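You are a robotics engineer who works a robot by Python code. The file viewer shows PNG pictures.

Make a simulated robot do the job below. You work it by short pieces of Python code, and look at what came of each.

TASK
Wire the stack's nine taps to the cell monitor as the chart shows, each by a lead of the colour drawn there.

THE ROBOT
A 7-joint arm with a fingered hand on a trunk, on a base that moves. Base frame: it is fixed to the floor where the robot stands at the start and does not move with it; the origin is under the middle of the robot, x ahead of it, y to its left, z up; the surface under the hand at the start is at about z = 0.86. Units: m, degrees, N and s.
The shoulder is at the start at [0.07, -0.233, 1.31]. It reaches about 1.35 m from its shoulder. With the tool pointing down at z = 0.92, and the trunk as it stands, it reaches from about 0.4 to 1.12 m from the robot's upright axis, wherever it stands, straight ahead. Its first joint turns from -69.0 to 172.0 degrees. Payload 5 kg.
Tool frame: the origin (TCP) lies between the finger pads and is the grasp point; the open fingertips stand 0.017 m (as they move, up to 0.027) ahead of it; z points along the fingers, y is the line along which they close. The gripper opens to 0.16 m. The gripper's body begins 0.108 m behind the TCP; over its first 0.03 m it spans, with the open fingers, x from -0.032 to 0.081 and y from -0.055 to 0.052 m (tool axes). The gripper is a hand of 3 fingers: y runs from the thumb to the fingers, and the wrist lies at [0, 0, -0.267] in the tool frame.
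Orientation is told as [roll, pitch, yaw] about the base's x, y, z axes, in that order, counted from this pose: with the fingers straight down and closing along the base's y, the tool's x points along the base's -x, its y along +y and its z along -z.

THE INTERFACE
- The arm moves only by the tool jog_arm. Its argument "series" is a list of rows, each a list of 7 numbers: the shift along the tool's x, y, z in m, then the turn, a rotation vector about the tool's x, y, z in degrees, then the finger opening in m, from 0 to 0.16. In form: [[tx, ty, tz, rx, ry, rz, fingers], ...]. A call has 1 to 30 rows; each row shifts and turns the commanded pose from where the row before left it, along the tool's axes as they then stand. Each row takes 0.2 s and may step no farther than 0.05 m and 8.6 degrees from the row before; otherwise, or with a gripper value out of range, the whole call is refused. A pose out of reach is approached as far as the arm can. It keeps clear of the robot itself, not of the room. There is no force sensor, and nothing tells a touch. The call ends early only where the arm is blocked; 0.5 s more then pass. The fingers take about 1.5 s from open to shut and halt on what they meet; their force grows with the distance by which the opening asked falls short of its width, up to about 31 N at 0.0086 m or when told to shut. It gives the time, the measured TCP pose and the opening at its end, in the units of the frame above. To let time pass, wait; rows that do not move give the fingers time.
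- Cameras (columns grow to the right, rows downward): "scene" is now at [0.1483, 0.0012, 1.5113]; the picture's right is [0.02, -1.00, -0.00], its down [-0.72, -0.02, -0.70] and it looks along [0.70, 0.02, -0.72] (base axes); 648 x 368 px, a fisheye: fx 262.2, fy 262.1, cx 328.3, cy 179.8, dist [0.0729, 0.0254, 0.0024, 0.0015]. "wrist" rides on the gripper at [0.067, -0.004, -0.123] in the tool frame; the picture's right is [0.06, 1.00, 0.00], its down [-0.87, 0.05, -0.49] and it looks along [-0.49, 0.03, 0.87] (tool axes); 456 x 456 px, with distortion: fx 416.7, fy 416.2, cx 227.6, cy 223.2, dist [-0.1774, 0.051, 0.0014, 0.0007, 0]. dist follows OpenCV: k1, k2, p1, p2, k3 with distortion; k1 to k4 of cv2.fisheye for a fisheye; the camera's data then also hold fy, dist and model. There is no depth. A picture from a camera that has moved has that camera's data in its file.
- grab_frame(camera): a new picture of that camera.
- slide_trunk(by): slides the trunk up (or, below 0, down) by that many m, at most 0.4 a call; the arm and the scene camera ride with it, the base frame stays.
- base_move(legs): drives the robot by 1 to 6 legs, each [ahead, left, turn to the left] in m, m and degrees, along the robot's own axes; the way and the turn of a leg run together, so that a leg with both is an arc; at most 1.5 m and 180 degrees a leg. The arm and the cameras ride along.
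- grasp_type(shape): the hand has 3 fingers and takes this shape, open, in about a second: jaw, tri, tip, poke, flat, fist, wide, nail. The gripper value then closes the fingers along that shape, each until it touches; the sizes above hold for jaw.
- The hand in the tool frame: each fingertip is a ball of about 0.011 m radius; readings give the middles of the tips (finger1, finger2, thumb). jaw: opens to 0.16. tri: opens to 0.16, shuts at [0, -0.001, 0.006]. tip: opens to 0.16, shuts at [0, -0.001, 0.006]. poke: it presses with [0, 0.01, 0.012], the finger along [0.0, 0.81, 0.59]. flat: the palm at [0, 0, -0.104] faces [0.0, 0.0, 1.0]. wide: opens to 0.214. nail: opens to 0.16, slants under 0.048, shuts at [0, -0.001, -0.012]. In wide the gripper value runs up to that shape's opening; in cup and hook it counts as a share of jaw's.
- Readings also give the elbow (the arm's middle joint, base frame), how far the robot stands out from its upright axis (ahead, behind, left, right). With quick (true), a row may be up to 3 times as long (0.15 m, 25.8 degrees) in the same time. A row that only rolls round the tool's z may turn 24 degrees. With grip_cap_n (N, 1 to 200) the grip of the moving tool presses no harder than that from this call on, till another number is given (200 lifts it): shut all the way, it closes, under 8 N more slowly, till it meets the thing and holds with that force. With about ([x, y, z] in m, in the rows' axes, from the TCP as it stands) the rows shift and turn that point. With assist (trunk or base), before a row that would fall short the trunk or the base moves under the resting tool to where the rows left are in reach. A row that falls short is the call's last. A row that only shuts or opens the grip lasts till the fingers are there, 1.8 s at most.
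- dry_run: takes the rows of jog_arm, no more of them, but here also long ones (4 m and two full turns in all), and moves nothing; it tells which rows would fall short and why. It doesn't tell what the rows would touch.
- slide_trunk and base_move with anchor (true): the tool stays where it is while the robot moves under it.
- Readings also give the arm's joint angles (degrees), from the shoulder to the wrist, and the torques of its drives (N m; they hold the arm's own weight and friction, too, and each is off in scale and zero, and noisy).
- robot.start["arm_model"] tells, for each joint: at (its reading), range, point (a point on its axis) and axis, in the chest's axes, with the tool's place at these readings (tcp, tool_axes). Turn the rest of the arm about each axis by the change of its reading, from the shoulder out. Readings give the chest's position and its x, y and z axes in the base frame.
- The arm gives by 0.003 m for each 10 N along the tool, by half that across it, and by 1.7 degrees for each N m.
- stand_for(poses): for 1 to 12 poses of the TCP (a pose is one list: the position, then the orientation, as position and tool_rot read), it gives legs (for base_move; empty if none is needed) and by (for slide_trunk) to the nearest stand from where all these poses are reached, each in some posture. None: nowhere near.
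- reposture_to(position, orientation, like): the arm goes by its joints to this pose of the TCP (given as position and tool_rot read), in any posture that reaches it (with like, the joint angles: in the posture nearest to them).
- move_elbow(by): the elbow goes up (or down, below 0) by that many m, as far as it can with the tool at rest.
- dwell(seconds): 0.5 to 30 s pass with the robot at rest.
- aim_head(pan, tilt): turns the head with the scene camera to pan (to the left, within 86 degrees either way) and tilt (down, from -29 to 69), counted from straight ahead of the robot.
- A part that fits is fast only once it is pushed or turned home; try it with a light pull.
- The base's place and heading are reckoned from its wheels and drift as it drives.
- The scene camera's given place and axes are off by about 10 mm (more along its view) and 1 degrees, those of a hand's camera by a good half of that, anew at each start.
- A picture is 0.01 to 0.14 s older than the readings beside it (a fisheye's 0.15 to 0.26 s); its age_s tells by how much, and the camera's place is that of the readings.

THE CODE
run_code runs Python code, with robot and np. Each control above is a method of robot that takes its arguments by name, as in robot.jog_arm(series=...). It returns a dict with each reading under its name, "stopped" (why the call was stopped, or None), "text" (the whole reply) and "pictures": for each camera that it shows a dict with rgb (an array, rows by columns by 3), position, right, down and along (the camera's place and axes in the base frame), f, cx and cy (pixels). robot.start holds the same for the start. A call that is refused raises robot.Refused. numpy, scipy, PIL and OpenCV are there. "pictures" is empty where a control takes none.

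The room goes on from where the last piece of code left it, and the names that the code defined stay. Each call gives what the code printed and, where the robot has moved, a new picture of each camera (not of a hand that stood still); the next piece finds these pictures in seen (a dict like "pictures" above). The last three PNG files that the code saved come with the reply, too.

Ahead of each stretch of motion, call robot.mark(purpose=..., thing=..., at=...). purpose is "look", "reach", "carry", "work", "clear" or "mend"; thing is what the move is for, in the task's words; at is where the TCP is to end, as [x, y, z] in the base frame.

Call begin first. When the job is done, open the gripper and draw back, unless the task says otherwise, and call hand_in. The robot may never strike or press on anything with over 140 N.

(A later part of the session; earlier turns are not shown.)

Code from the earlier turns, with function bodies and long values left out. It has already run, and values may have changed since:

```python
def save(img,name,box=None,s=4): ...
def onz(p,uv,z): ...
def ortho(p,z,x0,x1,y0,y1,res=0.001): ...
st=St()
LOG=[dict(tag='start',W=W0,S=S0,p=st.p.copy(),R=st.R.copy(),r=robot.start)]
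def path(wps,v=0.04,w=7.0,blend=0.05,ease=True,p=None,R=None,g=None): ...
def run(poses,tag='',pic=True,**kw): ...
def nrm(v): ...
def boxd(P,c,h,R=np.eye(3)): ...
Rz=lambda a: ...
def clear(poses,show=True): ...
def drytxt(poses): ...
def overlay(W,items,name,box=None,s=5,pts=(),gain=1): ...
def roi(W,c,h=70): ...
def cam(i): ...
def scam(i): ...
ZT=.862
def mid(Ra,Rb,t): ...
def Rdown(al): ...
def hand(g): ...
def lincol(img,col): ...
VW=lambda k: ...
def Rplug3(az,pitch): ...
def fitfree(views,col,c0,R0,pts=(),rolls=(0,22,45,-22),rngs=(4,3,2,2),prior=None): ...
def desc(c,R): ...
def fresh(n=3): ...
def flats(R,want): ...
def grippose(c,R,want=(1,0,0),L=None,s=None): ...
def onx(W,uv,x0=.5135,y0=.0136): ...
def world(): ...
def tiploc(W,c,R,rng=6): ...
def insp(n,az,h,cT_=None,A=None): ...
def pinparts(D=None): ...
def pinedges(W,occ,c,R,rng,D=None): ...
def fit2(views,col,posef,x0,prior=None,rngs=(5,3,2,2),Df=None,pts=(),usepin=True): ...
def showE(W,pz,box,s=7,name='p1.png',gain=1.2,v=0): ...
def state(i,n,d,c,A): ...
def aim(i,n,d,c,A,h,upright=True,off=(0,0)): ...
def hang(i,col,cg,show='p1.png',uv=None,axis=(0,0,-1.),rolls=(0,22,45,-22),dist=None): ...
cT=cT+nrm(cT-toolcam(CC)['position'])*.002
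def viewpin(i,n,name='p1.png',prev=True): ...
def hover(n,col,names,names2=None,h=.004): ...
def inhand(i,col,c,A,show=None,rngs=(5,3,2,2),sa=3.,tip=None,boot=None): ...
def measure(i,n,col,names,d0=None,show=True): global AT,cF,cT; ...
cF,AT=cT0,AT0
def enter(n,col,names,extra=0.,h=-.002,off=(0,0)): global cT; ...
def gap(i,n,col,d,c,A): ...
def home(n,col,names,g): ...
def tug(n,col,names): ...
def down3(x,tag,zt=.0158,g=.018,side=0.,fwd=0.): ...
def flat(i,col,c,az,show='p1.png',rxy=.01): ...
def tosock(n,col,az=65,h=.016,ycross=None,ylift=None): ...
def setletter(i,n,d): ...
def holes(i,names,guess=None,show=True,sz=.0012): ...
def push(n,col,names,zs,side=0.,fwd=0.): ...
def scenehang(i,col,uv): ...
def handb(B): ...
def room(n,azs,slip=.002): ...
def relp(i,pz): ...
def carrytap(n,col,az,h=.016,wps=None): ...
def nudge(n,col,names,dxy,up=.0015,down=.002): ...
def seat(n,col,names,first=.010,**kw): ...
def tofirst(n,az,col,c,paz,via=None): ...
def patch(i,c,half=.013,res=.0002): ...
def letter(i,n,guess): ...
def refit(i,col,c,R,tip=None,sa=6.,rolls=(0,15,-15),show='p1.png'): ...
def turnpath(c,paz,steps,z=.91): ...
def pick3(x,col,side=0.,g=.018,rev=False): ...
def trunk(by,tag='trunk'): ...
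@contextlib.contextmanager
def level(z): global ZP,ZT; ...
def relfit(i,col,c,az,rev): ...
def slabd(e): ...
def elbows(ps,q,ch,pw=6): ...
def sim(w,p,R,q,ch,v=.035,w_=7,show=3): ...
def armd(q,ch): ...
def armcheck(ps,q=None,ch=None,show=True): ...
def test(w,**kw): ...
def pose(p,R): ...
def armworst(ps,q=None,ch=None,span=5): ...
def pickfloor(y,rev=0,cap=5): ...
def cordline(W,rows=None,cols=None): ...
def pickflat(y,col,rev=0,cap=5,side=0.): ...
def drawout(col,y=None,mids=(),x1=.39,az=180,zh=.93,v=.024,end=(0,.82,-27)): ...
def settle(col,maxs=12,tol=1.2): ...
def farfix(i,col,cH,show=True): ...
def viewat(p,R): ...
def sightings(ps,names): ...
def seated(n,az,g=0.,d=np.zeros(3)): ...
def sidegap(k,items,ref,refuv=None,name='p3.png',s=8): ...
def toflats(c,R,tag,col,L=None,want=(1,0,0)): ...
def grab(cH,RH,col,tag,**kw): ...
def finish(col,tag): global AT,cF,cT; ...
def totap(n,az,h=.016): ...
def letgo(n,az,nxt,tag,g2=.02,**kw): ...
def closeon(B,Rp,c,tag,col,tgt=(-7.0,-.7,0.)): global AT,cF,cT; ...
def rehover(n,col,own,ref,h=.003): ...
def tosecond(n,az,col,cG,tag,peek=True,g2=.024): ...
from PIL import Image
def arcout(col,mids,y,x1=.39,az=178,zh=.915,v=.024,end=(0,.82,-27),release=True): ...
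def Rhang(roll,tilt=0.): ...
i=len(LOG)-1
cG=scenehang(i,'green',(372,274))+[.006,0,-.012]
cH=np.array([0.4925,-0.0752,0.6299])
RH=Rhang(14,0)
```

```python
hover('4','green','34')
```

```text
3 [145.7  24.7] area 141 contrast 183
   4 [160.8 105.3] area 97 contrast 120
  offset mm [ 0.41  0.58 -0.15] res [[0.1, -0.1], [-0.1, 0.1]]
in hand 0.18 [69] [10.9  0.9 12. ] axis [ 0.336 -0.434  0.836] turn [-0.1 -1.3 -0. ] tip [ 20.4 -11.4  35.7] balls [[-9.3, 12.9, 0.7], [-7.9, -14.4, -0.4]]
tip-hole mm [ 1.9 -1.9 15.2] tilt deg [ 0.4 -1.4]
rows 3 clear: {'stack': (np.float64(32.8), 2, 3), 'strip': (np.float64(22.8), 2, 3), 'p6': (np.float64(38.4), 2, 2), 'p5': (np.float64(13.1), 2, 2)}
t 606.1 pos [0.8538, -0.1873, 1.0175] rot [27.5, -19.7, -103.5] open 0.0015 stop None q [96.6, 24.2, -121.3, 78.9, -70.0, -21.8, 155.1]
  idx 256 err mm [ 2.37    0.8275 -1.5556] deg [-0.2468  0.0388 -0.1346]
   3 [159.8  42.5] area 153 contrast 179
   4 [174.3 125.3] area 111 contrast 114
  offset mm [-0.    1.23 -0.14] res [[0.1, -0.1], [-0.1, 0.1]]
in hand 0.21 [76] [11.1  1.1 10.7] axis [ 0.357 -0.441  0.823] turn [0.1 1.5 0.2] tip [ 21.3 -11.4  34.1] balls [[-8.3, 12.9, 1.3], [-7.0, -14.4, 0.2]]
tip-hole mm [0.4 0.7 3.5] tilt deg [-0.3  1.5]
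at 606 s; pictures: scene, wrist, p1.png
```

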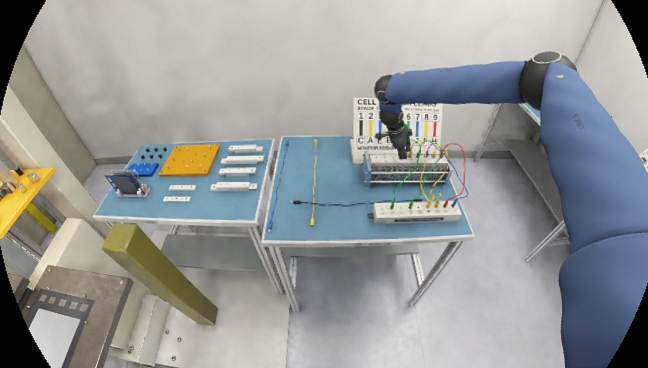

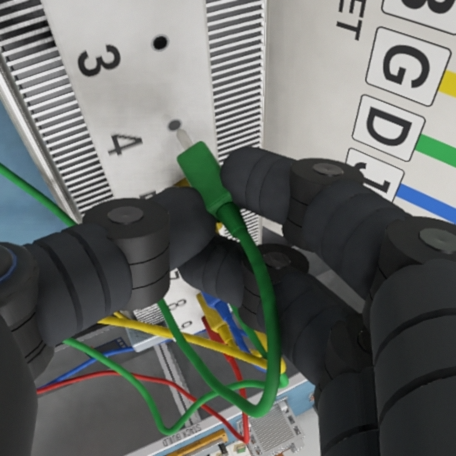

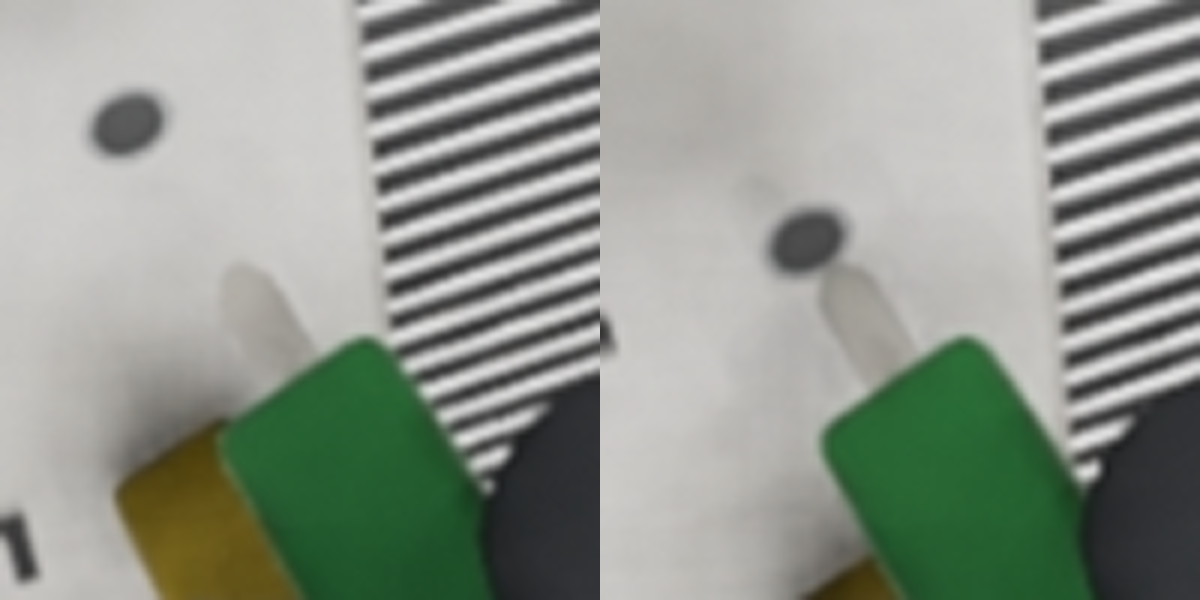

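```python
enter('4','green','3')
```

```text
tip-hole mm [0.4 0.7 3.5] tilt deg [-0.3  1.5]
move [-0.4 -0.7 -5.5]
t 607.0 pos [0.8516, -0.1902, 1.0142] rot [27.5, -19.7, -103.5] open 0.0015 stop None q [96.3, 24.4, -121.3, 78.9, -69.7, -22.0, 155.1]
  idx 257 err mm [ 0.5567 -1.4018  0.6904] deg [-0.2468  0.0388 -0.1346]
   3 [166.6  43.4] area 162 contrast 181
  offset mm [-0.77  0.82 -0.  ] res [[0.0, 0.0]]
in hand 0.15 [71] [11.4  1.  10.4] axis [ 0.339 -0.432  0.835] turn [ 0.1 -1.3 -0. ] tip [ 21.  -11.2  34.1] balls [[-8.1, 12.9, 1.8], [-6.7, -14.4, 0.7]]
[[0.0146, 0.0156, 0.0069], [-0.0154, 0.0016, 0.0015], [0.0003, -0.0073, 0.0025]] [63.25, 2.7, 8.0, -3.39, 0.51, -1.05, 0.27]
at 607 s; pictures: scene, wrist, p1.png
```

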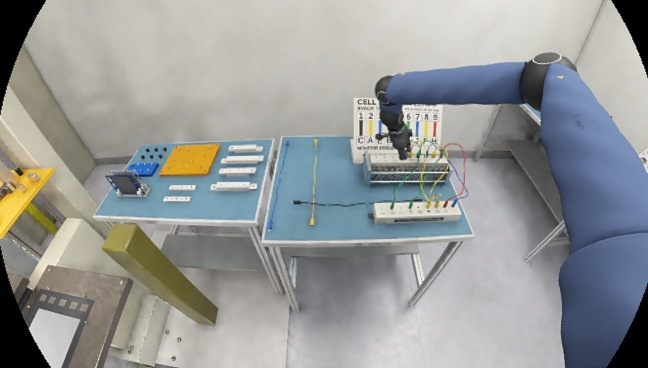

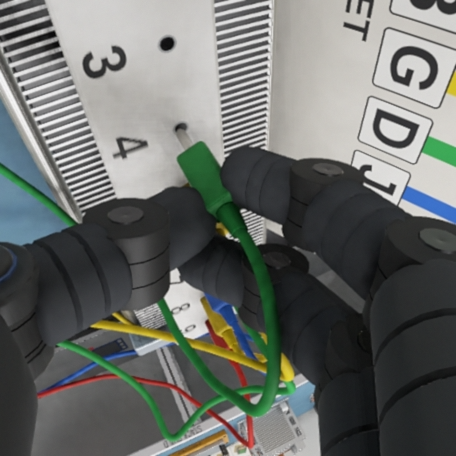

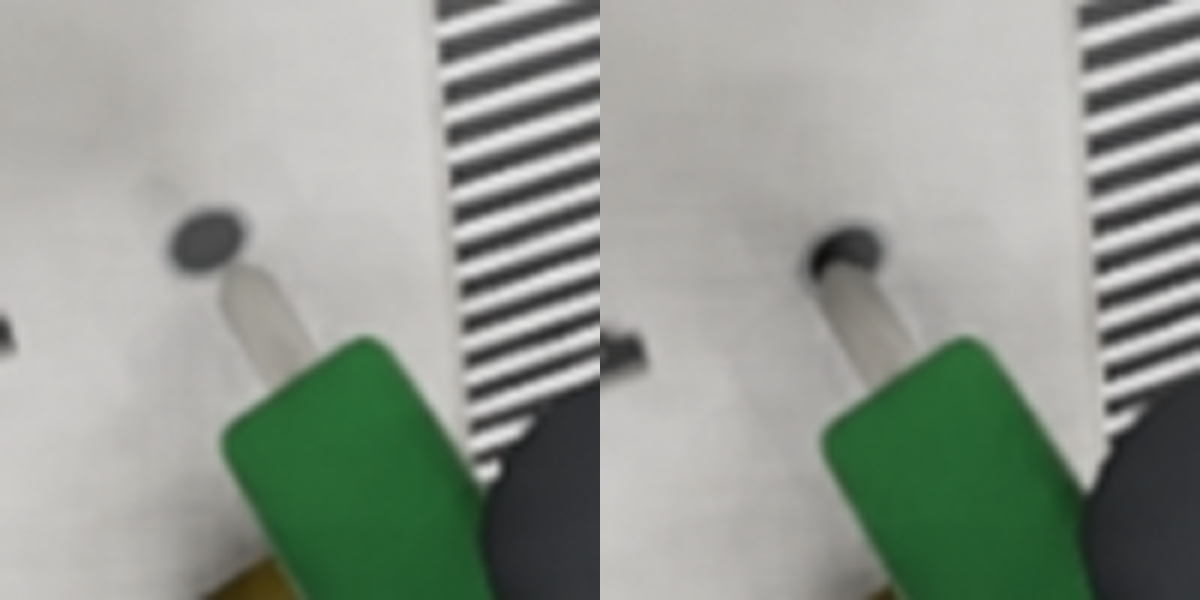

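```python
i=len(LOG)-1
print(state(i,'4',st.d2,cT,AT)[0], st.d, st.d2, st.p, LOG[i]['p'])
```

```text
tip-hole mm [-0.7 -0.6 -0.4] tilt deg [-0.4  1.5]
[-0.0007 -0.0006 -0.0004] [-0.      0.0012 -0.0001] [-0.0008  0.0008 -0.    ] [ 0.851  -0.1888  1.0135] [ 0.8516 -0.1902  1.0142]
at 607 s; pictures: none, as the robot has not moved
```

```python
g=seat('4','green','3',first=.012,side=.0009,fwd=-.0005);print(g)
```

```text
t 607.9 pos [0.8539, -0.1883, 1.0033] rot [27.6, -19.5, -103.6] open 0.0016 stop None q [95.4, 24.1, -121.2, 78.1, -69.2, -22.5, 154.9]
  idx 258 err mm [ 2.1757 -0.274   1.7904] deg [-0.0743 -0.0993 -0.2013]
[[0.0146, 0.0156, 0.0069], [-0.0154, 0.0016, 0.0015], [0.0004, -0.0069, 0.002]] [56.37, 2.93, 7.0, -2.73, 1.06, -0.69, 0.55]
gap mm 7.6 tilt [-9.  -1.2] lat [0.3 0.1] 0.15 [41] 17
t 608.8 pos [0.8527, -0.1877, 0.9936] rot [27.9, -19.4, -103.7] open 0.0029 stop None q [94.5, 23.9, -121.1, 77.5, -68.5, -23.1, 154.6]
  idx 259 err mm [0.9757 0.326  8.44  ] deg [-0.0434 -0.3977 -0.2016]
[[0.0147, 0.0162, 0.0072], [-0.015, 0.0024, 0.0018], [-0.0005, -0.0064, 0.0013]] [43.52, 0.15, 2.72, -2.72, 2.85, 1.44, -0.01]
gap mm -0.8 tilt [-0.2 -0.6] lat [0.5 0.2] 0.15 [39] 15
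t 609.5 pos [0.8531, -0.1881, 0.9959] rot [27.3, -19.4, -103.4] open 0.0028 stop None q [94.7, 24.1, -120.8, 77.6, -69.0, -22.7, 154.4]
  idx 260 err mm [ 1.3757 -0.074   0.8   ] deg [ 0.0886  0.1527 -0.1012]
[57.63, 1.18, 9.06, -2.91, 1.66, -0.76, 0.24]
gap mm -0.2 tilt [-1.  -0.9] lat [0.4 0.2] 0.21 [41] 16
-0.00023528602617713213
at 610 s; pictures: scene, wrist, p2.png, p1.png
```

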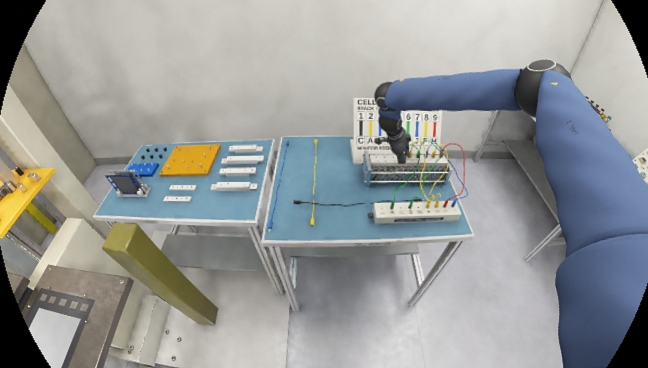

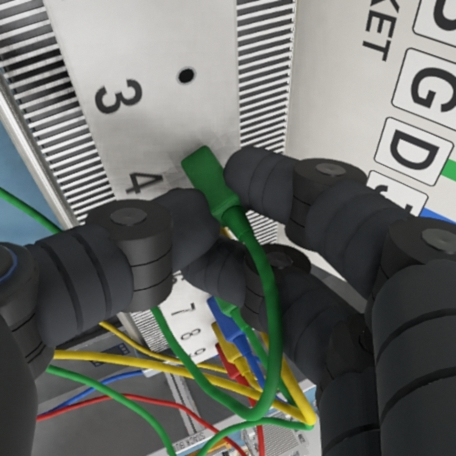

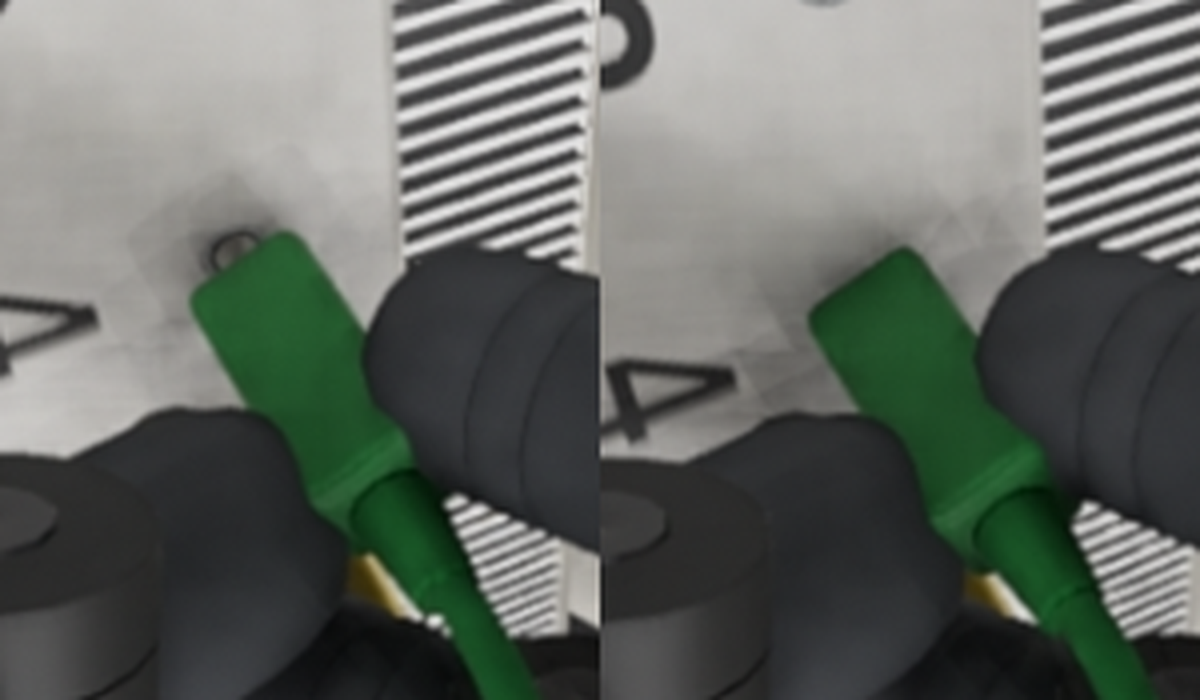

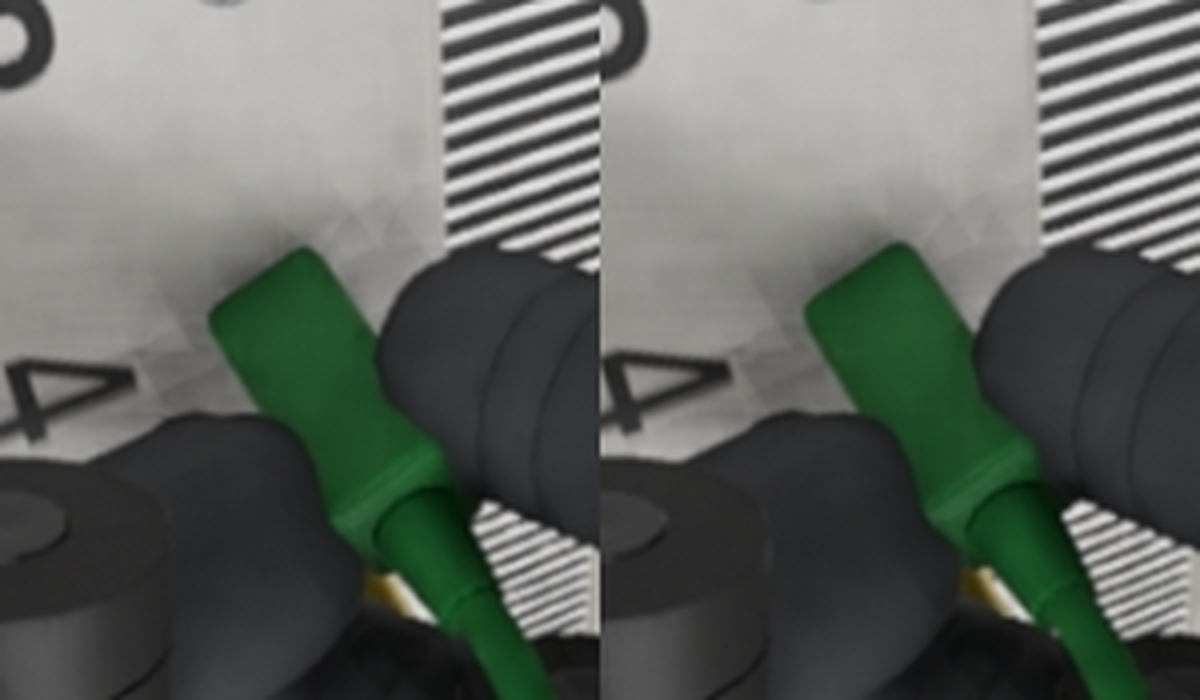

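```python
x,y=tofirst('4',294,'blue',[0.5727,0.3355],180,via=[((.78,-.07,1.075),mid(st.R,Rdown(180),.25),.019),((.595,.29,.975),Rdown(180),.019)])
```

```text
t 611.8 pos [0.8379, -0.1552, 1.0396] rot [27.5, -19.5, -103.5] open 0.019 stop None q [97.6, 22.9, -119.9, 81.6, -73.3, -21.5, 158.9]
  idx 261 err mm [ 1.9422 -0.6375 -0.3322] deg [-0.0523 -0.0076 -0.1346]
rows 18 clear: {'table': (np.float64(31.6), 17, 1), 'table2': (np.float64(13.3), 17, 1)}
t 616.6 pos [0.5723, 0.3382, 0.9084] rot [0.3, 0.2, 0.0] open 0.0188 stop None q [90.5, -5.8, -117.8, 81.2, -62.3, 4.5, 88.2]
  idx 262 err mm [ 1.1  0.7 -1.6] deg [ 0.3     0.2    -0.0005]
flat [  0.5734   0.3338 181.0797] [122] 0.44 score 0.96 | free z [  0.5733   0.3339   0.8678 181.0484] 0.44
at 617 s; pictures: scene, wrist, p2.png, p3.png, p1.png
```

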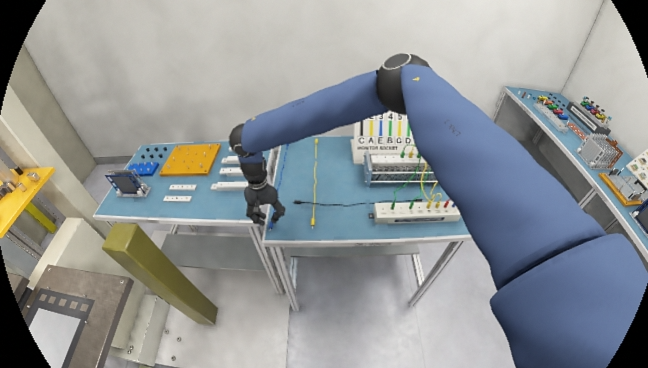

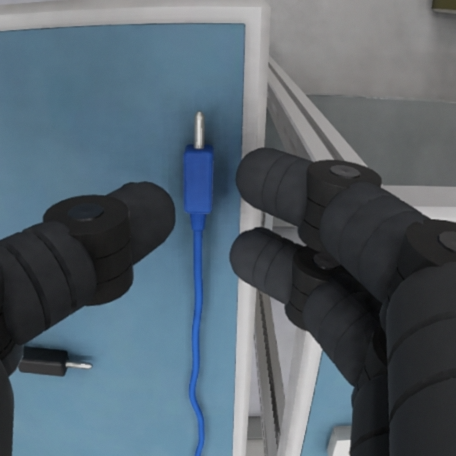

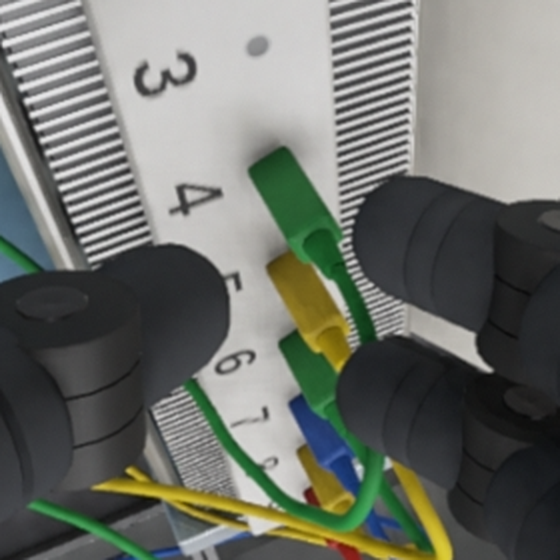

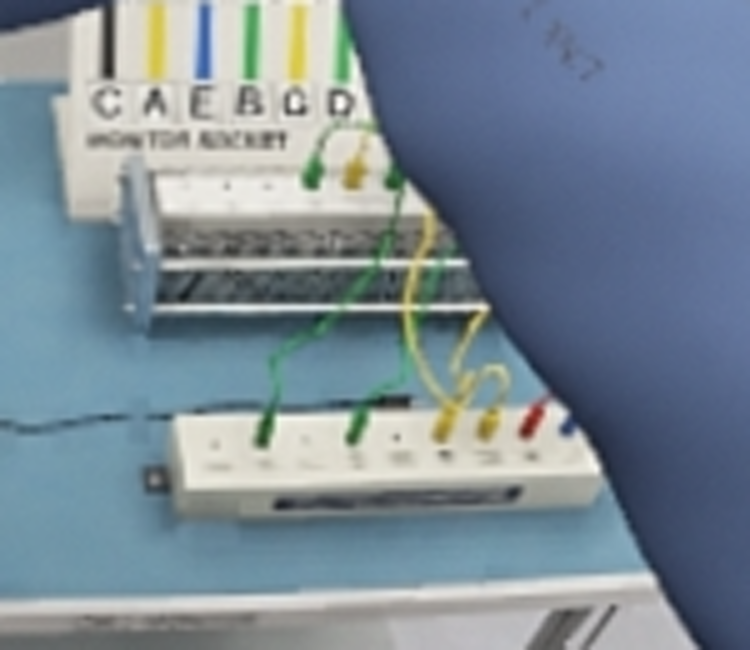

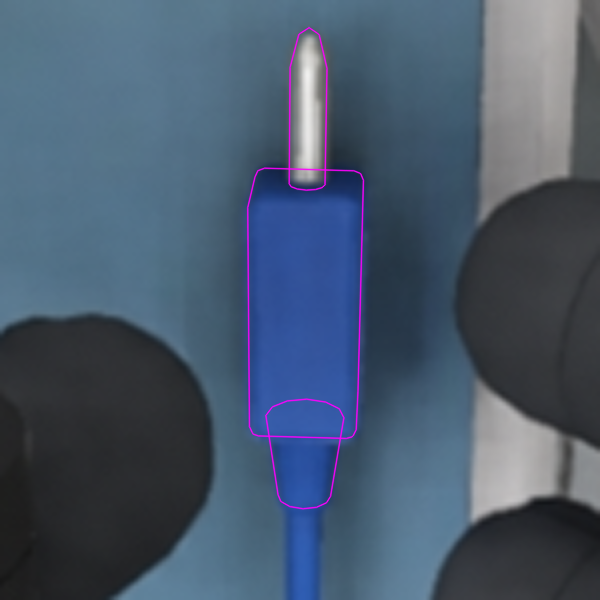

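```python
i=len(LOG)-1;W=cam(i)
print(world()['table2'])
for z in (ZT,):
    print(onz(W,np.array([[420,187],[420,213],[300,345],[280,450],[322,352],[305,450],[268,10],[245,25],[100,3],[265,150],[248,440],[335,430],[65,360],[92,366]],float),z).round(3))
for zt in (.8776,):
    H=hand(.018);P=H[:,:3]@Rdown(181).T+[.5734,.3338,zt]
    for k in (1,2):
        m=H[:,4]==k;print(k,np.c_[P[m],H[m,3]][::4].round(3))
```

```text
(array([0.85 , 0.75 , 0.852]), array([0.32 , 0.36 , 0.035]), array([[ 0.9987, -0.0506,  0.    ],
       [ 0.0506,  0.9987,  0.    ],
       [ 0.    ,  0.    ,  1.    ]]))
[[0.574 0.434 0.862]
 [0.587 0.438 0.862]
 [0.673 0.393 0.862]
 [0.781 0.396 0.862]
 [0.679 0.407 0.862]
 [0.781 0.414 0.862]
 [0.506 0.357 0.862]
 [0.512 0.349 0.862]
 [0.506 0.295 0.862]
 [0.561 0.361 0.862]
 [0.768 0.372 0.862]
 [0.756 0.431 0.862]
 [0.694 0.258 0.862]
 [0.698 0.274 0.862]]
1 [[0.558 0.354 0.872 0.011]
 [0.558 0.365 0.883 0.011]
 [0.558 0.374 0.891 0.012]
 [0.558 0.378 0.912 0.012]
 [0.558 0.381 0.928 0.013]
 [0.558 0.377 0.959 0.013]]
2 [[0.588 0.354 0.872 0.011]
 [0.588 0.366 0.883 0.011]
 [0.588 0.375 0.891 0.012]
 [0.588 0.378 0.912 0.012]
 [0.588 0.381 0.928 0.013]
 [0.588 0.377 0.959 0.013]]
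at 617 s; pictures: none, as the robot has not moved
```

```python
S=scam(259);save(S['rgb'],'p1.png',(225,180,305,260),10)
ims=[]
for z in (.84,.862,.887):
    a=ortho(S,z,.48,.80,.28,.52,res=.0006);b=ortho(W,z,.48,.80,.28,.52,res=.0006);ims.append((a*.5+b*.5).astype(np.uint8))
Image.fromarray(np.concatenate(ims,1)).save('p2.png')
```

```text
at 617 s; pictures: p1.png, p2.png
```

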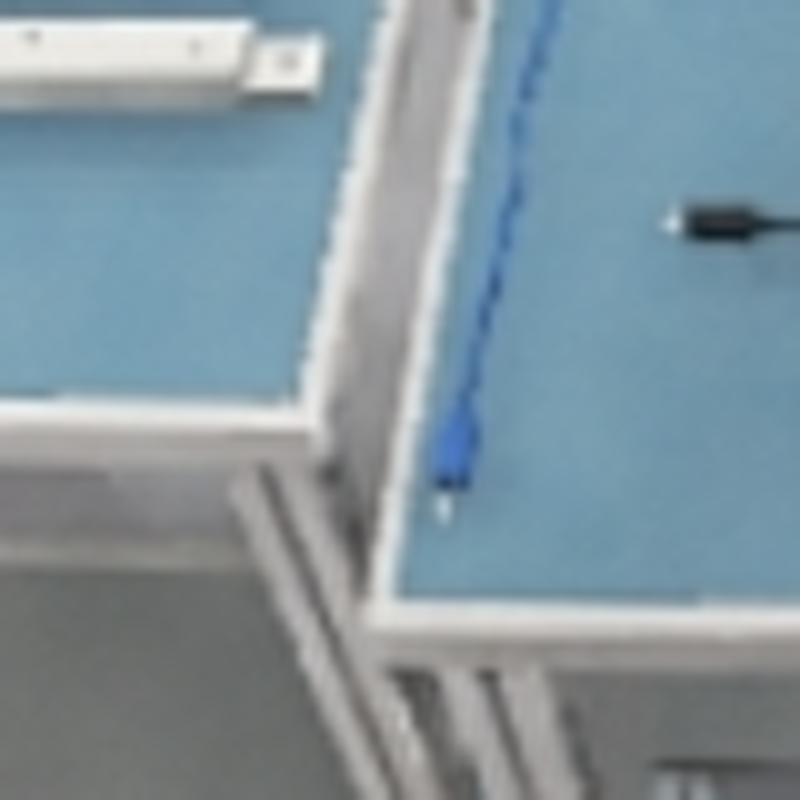

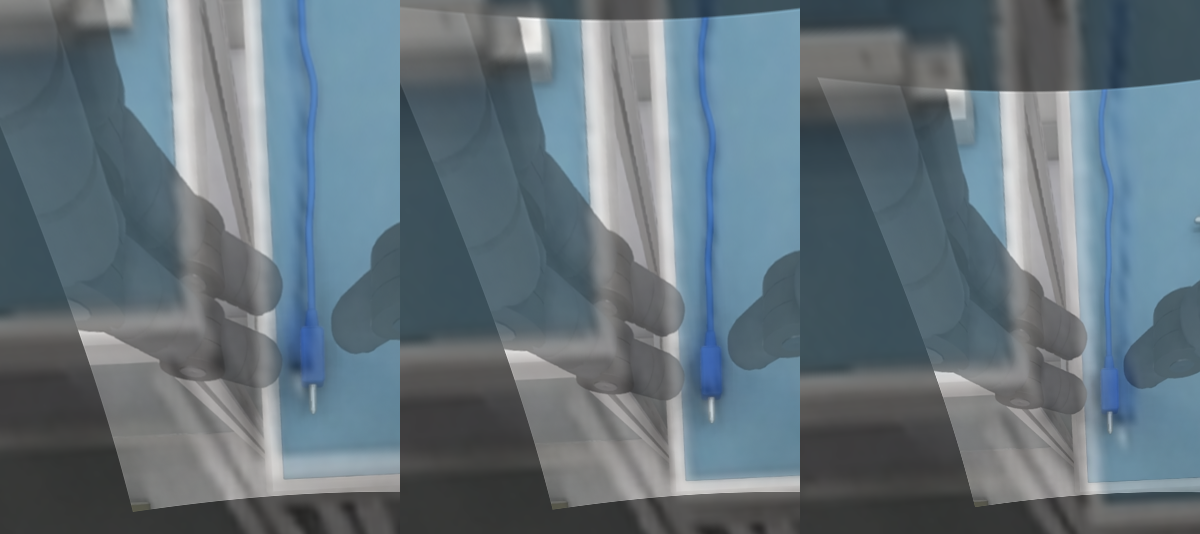

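```python
_w2=world
def world():
    Wd=_w2();Wd['table2']=(np.array([.89,.767,.843]),np.array([.32,.36,.022]),Rz(2.9));return Wd
ok=pick3(x,'blue')
```

```text
rows 4 clear: {'table': (np.float64(-0.7), 3, 1), 'table2': (np.float64(18.6), 3, 2)}
t 617.7 pos [0.5753, 0.3321, 0.8798] rot [-0.2, 0.3, 0.9] open 0.0187 stop None q [88.8, -6.6, -120.0, 79.1, -60.7, 4.3, 86.3]
  idx 263 err mm [ 2.6435 -2.1648  2.1218] deg [-0.2052  0.2965 -0.1792]
[[0.0155, 0.0199, 0.006], [-0.0148, 0.0198, 0.0059], [-0.0003, -0.0211, 0.0046]] ball heights [10.4 10.4 11.9]
flat [  0.5735   0.3339 181.0446] [146] 0.31 score 0.85 | free z [  0.5738   0.3339   0.8668 181.0727] 0.31
[[14.4, -19.2, 4.8], [-15.9, -19.0, 4.8], [-1.3, 21.9, 6.3]]
axial -0.9 height 0.2 lateral 0.7
t 618.8 pos [0.5748, 0.3298, 0.8788] rot [-0.6, 0.2, 0.8] open 0.0081 stop None q [88.9, -6.7, -120.0, 79.1, -61.0, 4.3, 86.4]
  idx 264 err mm [ 3.0864 -4.8638  1.3519] deg [-0.6032  0.1901 -0.2787]
[[0.0148, 0.0117, 0.0059], [-0.0157, 0.013, 0.0054], [0.0006, -0.019, 0.0053]] 0.0081
at 619 s; pictures: scene, wrist, p2.png, p1.png
```

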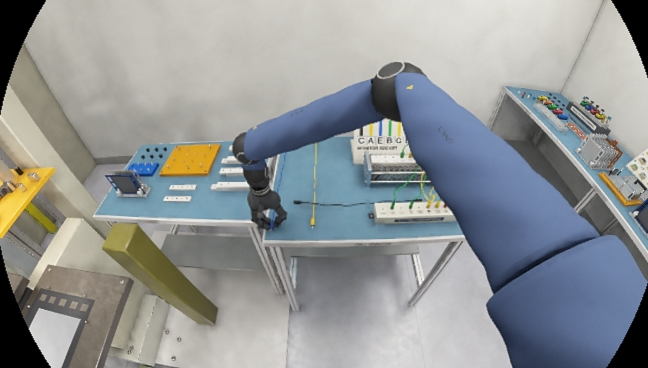

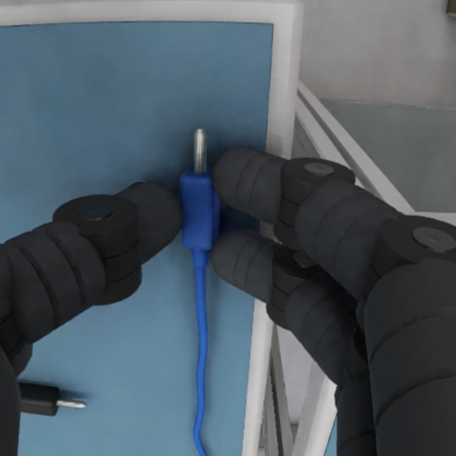

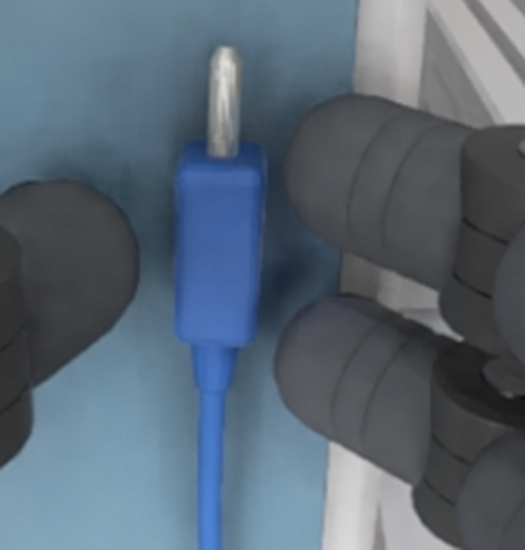

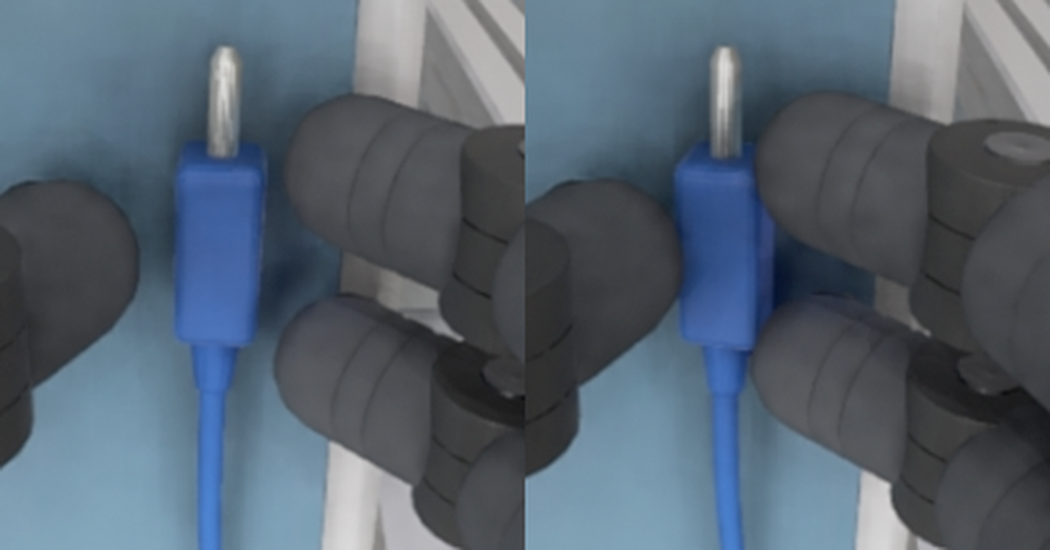

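```python
cg=arcout('blue',[((.50,.30,.91),Rplug3(188,5),None)],.26,az=188,zh=.915,x1=.385)
save(LOG[-1]['S']['rgb'],'p3.png',(225,125,425,300),5)
```

```text
rows 15 clear: {'table': (np.float64(10.6), 0, 2), 'table2': (np.float64(30.8), 0, 2)}
t 622.4 pos [0.3785, 0.2617, 0.8195] rot [-0.1, -26.8, 8.0] open 0.0058 stop None q [82.0, -8.9, -129.7, 112.0, -69.0, -46.0, 116.7]
  idx 265 err mm [ 1.5  1.7 -0.5] deg [-0.1161  0.1856 -0.0452]
[[0.0148, 0.0125, 0.007], [-0.0149, 0.013, 0.0068], [0.0002, -0.0173, 0.005]] 0.0058
t 623.7 pos [0.3787, 0.2616, 0.8197] rot [-0.1, -26.9, 8.0] open 0.0344 stop None q [82.0, -9.0, -129.7, 112.0, -69.1, -46.0, 116.7]
  idx 266 err mm [ 1.7  1.6 -0.3] deg [-0.1022  0.0866 -0.0453]
at 626 s; pictures: scene, wrist, p2.png, p3.png
```

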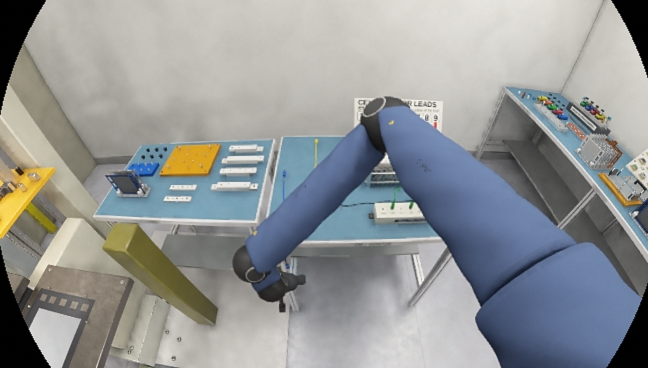

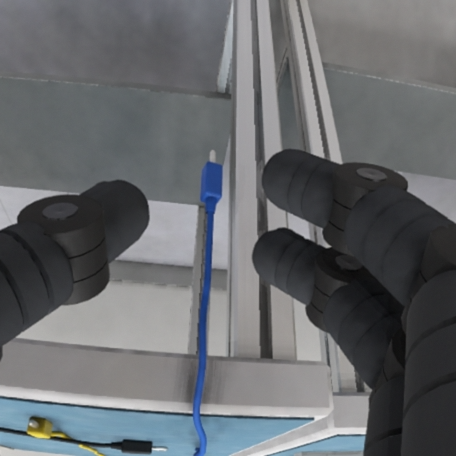

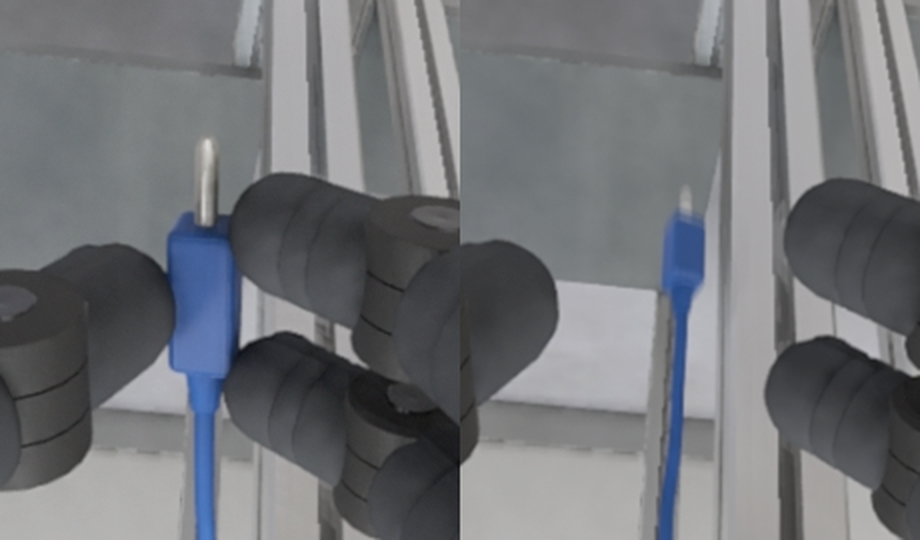

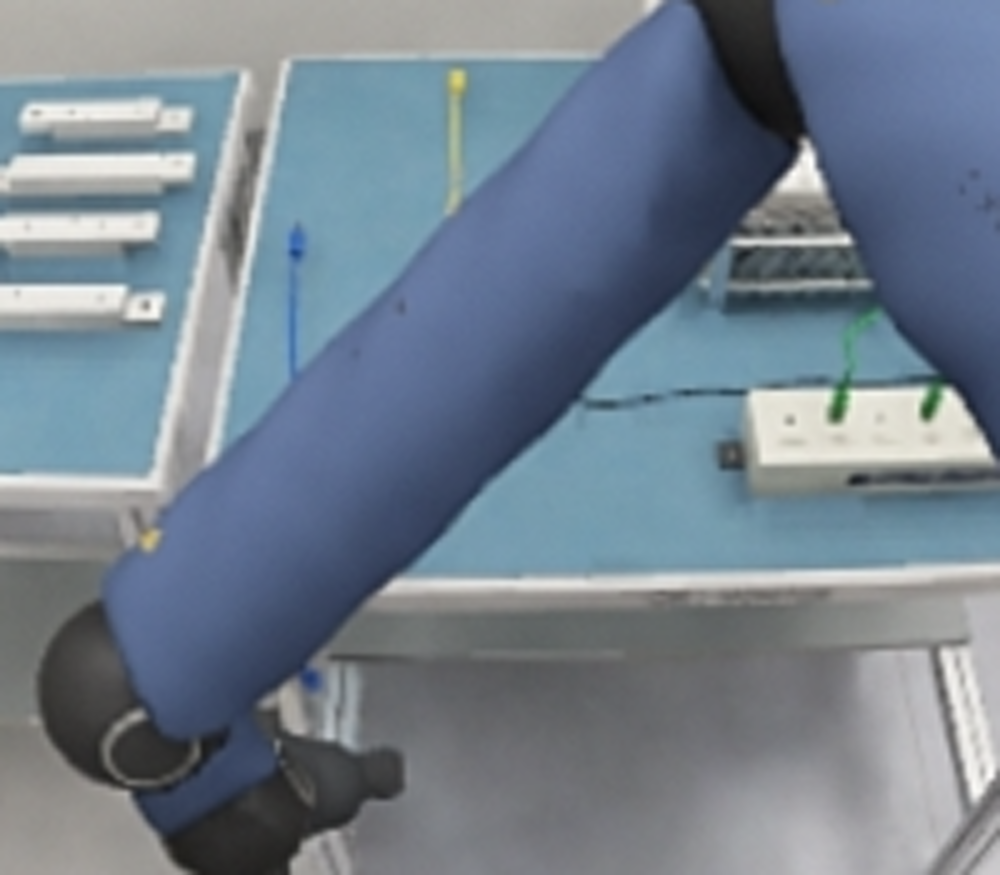

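```python
i=settle('blue');cH,RH=hang(i,'blue',cg);W=cam(i)
print('leg top',onz(W,np.array([[229,357],[260,359],[273,359],[296,361],[326,364],[150,351]],float),ZT-.038).round(3))
for xx in (.505,.515,.525): print(xx,onx(W,np.array([[232,100],[255,100],[230,300],[259,300]],float),xx).round(3).tolist())
def alts(i,col,cH,RH,dds=(0,.012,.025),show=0):
    W,occ=VW(i);ray=nrm(cH-W['position']);out=[]
    for dd in dds: out+=fitfree([(W,occ)],col,cH+ray*dd,RH,rolls=(-20,-8,0,8,20),rngs=(4,3,3,2,2))
    out=sorted(out,key=lambda a:a[1]);u=[]
    for a in out:
        if all(np.linalg.norm(a[3]-b[3])>.004 for b in u): u.append(a)
    u=u[:3];ims=[]
    for a in u:
        print(a[1:3],desc(a[3],flats(a[4],np.array([1.,0,0]))));ims.append(overlay(W,[(a[3],a[4])],None,roi(W,cH,45),5,gain=1.3))
    Image.fromarray(np.concatenate(ims,1)).save('p2.png');return [(a[3],flats(a[4],np.array([1.,0,0]))) for a in u]
al=alts(i,'blue',cH,RH)
```

```text
spread px 0.2
   (0.09, [58]) c [0.4751 0.2753 0.7218] droop 88.3 az 216.5 left [ 0.23  0.97 -0.02]
   (0.09, [57]) c [0.4752 0.2753 0.7217] droop 88.3 az 217.3 left [ 0.23  0.97 -0.02]
   (0.09, [57]) c [0.4753 0.2753 0.7216] droop 88.3 az 217.3 left [ 0.23  0.97 -0.02]
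leg top [[0.513 0.297 0.824]
 [0.513 0.316 0.824]
 [0.511 0.324 0.824]
 [0.512 0.34  0.824]
 [0.516 0.361 0.824]
 [0.515 0.249 0.824]]
0.505 [[0.491, 0.291, 0.616], [0.49, 0.311, 0.612], [0.491, 0.292, 0.796], [0.49, 0.31, 0.794]]
0.515 [[0.501, 0.293, 0.604], [0.5, 0.314, 0.6], [0.501, 0.294, 0.792], [0.5, 0.313, 0.79]]
0.525 [[0.511, 0.295, 0.592], [0.51, 0.317, 0.587], [0.511, 0.296, 0.787], [0.51, 0.315, 0.786]]
(0.08, [57]) c [0.4753 0.2753 0.7216] droop 88.3 az 217.0 left [ 0.23  0.97 -0.02]
(0.15, [55]) c [0.4412 0.2709 0.7523] droop 83.7 az 2.0 left [-0.13  0.99 -0.01]
at 626 s; pictures: p1.png, p2.png
```

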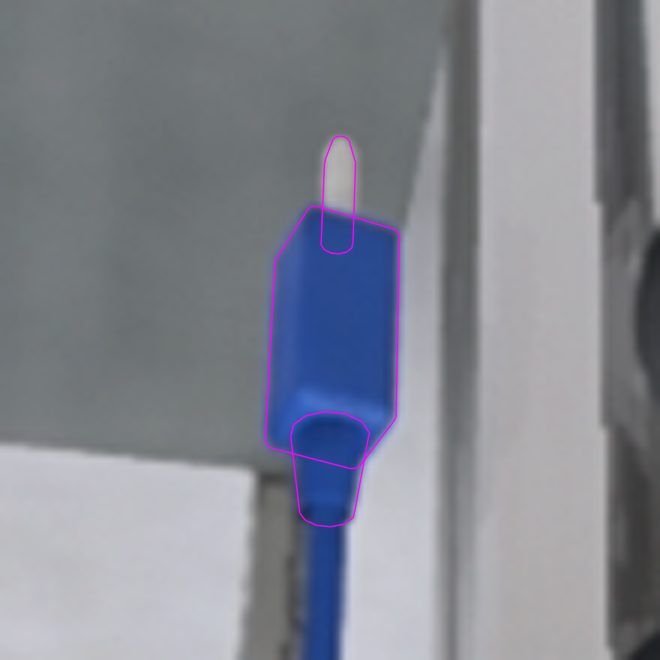

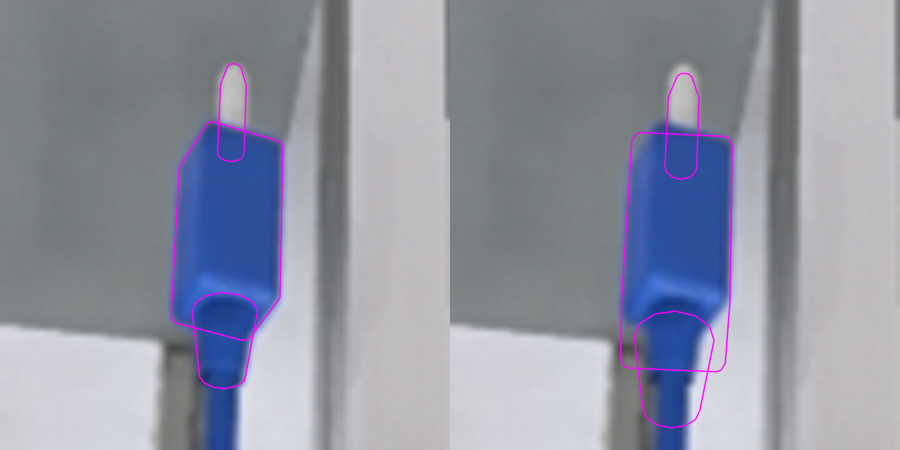

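```python
_w3=world
def world():
    Wd=_w3();Wd['legL']=(np.array([.531,.319,.42]),np.array([.022,.022,.41]),Rz(2.9));return Wd
cH=cH+nrm(cH-W['position'])*.003
for ro in (0,6,10,13):
    p,Rh,Rp=grippose(cH,Rhang(ro,0));b=clear([(p+Rp[:,1]*.002,Rh,.036)],False);print(ro,round(b['legL'][0]*1e3,1),round(b['table'][0]*1e3,1))
p,Rh,Rp=grippose(cH,Rhang(9,0));b=clear([(p+Rp[:,1]*.002,Rh,.036)],False)
if min(b['legL'][0],b['table'][0])>.005:
    st.q0=-6;robot.mark(purpose="reach",thing="the blue plug hanging at the edge",at=list(p))
    c1,R1,B=grab(cH,Rhang(9,0),'blue','b2a')
```

```text
0 -4.6 15.9
6 -7.0 13.3
10 -9.1 11.8
13 -10.5 10.5
at 626 s; pictures: none, as the robot has not moved
```

```python
p,Rh,Rp=grippose(cH,Rhang(9,0));H=hand(.036);P=H[:,:3]@Rh.T+p;c,h,Rb=world()['legL'];d=boxd(P,c,h,Rb)-H[:,3]
for k in np.argsort(d)[:5]: print(H[k].round(3),P[k].round(3),d[k].round(4))
S=scam(259);save(S['rgb'],'p1.png',(255,230,315,320),10)
save(W['rgb'],'p2.png',(160,0,360,456),2.5)
for ro in (-25,-15,-5,5,13):
    o=[]
    for tl in (0,8,16):
        p,Rh,Rp=grippose(cH,Rhang(ro,tl));o.append([round(float(clear([(p+Rp[:,1]*.002,Rh,g)],False)['legL'][0])*1e3,1) for g in (.036,.024)])
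    print(ro,o)
```

```text
[-0.015  0.05  -0.013  0.012  2.   ] [0.506 0.304 0.768] -0.0082
[-0.015  0.05  -0.013  0.011  2.   ] [0.506 0.304 0.768] -0.0068
[-0.015  0.047 -0.01   0.011  2.   ] [0.506 0.301 0.765] -0.0068
[-0.015  0.044 -0.008  0.011  2.   ] [0.506 0.299 0.762] -0.0067
[-0.015  0.041 -0.005  0.011  2.   ] [0.506 0.296 0.759] -0.0067
-25 [[4.2, 4.2], [8.1, 7.9], [12.5, 11.9]]
-15 [[-0.0, 1.1], [3.9, 4.7], [8.3, 8.8]]
-5 [[-3.5, -0.3], [0.4, 3.4], [4.8, 7.0]]
5 [[-6.5, -3.7], [-1.3, 2.3], [3.1, 7.1]]
13 [[-10.5, -7.0], [-3.6, -0.4], [2.6, 6.5]]
at 626 s; pictures: p1.png, p2.png
```

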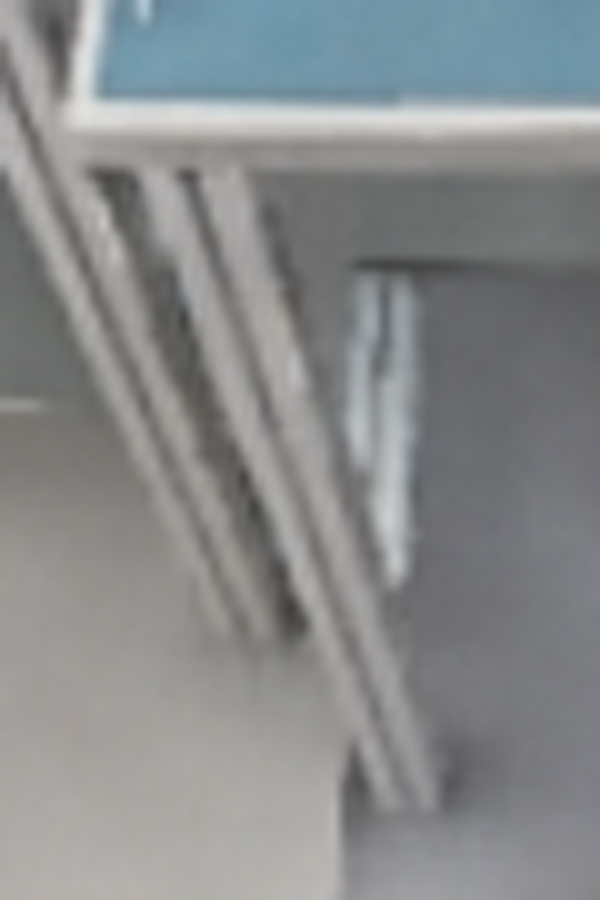

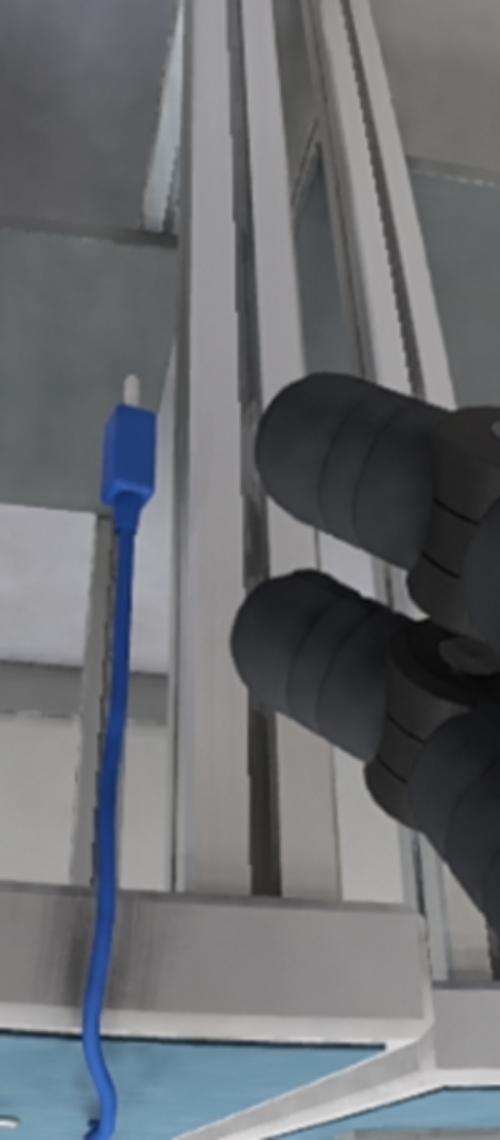

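```python
k0=len(LOG)-1
Rg=Rhang(0,2);p,Rh,Rp=grippose(cH,Rg)
robot.mark(purpose="reach",thing="the blue plug hanging at the edge",at=list(p))
ps=path([(p-Rp[:,2]*.035+Rp[:,1]*.002,Rh,.03),(p-Rp[:,2]*.012,Rh,.028)],v=.018,w=6,blend=.008)
b=clear(ps);t=drytxt(ps);assert 'every row' in t and min(v[0] for v in b.values())>.004,t
run(ps,'b2a_pre');i=fresh();wv=np.array([1.,0,0])
o2=fitfree([VW(k0),VW(i)],'blue',cH,RH,rolls=(0,12,-12),rngs=(10,8,6,4,3,3,2,2))[0];c2,R2=o2[3],flats(o2[4],wv);print('two',o2[1:3],desc(c2,R2))
o=fitfree([VW(i)],'blue',c2,R2,rolls=(0,8,-8),rngs=(5,3,3,2,2))[0];c1,R1=o[3],flats(o[4],wv);print('one',o[1:3],desc(c1,R1))
B=.75*relp(i,(c1,R1))+.25*relp(i,(c2,R2));print(np.round(B,1).tolist());overlay(cam(i),[(c1,R1)],'p2.png',(140,95,290,275),4,gain=1.3)
save(cam(i)['rgb'],'p1.png',None,2)
```

```text
rows 9 clear: {'table': (np.float64(28.4), 8, 2), 'legL': (np.float64(10.7), 8, 2)}
t 628.6 pos [0.4685, 0.2721, 0.7346] rot [20.7, -31.1, -32.5] open 0.0276 stop None q [70.2, -4.0, -127.2, 96.0, -63.2, -59.9, 131.1]
  idx 268 err mm [ 1.0426  0.6084 -0.1119] deg [-0.0499  0.2828 -0.0734]
two (0.22, [57, 131]) c [0.4749 0.2752 0.7203] droop 87.9 az 215.6 left [ 0.28  0.96 -0.03]
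one (0.13, [134]) c [0.4701 0.2762 0.7234] droop 88.2 az 300.5 left [ 0.22  0.97 -0.02]
[[-7.6, 23.5, -7.0], [-22.6, 14.9, 17.5], [-0.4, -27.6, -2.2]]
at 629 s; pictures: scene, wrist, p2.png, p1.png
```

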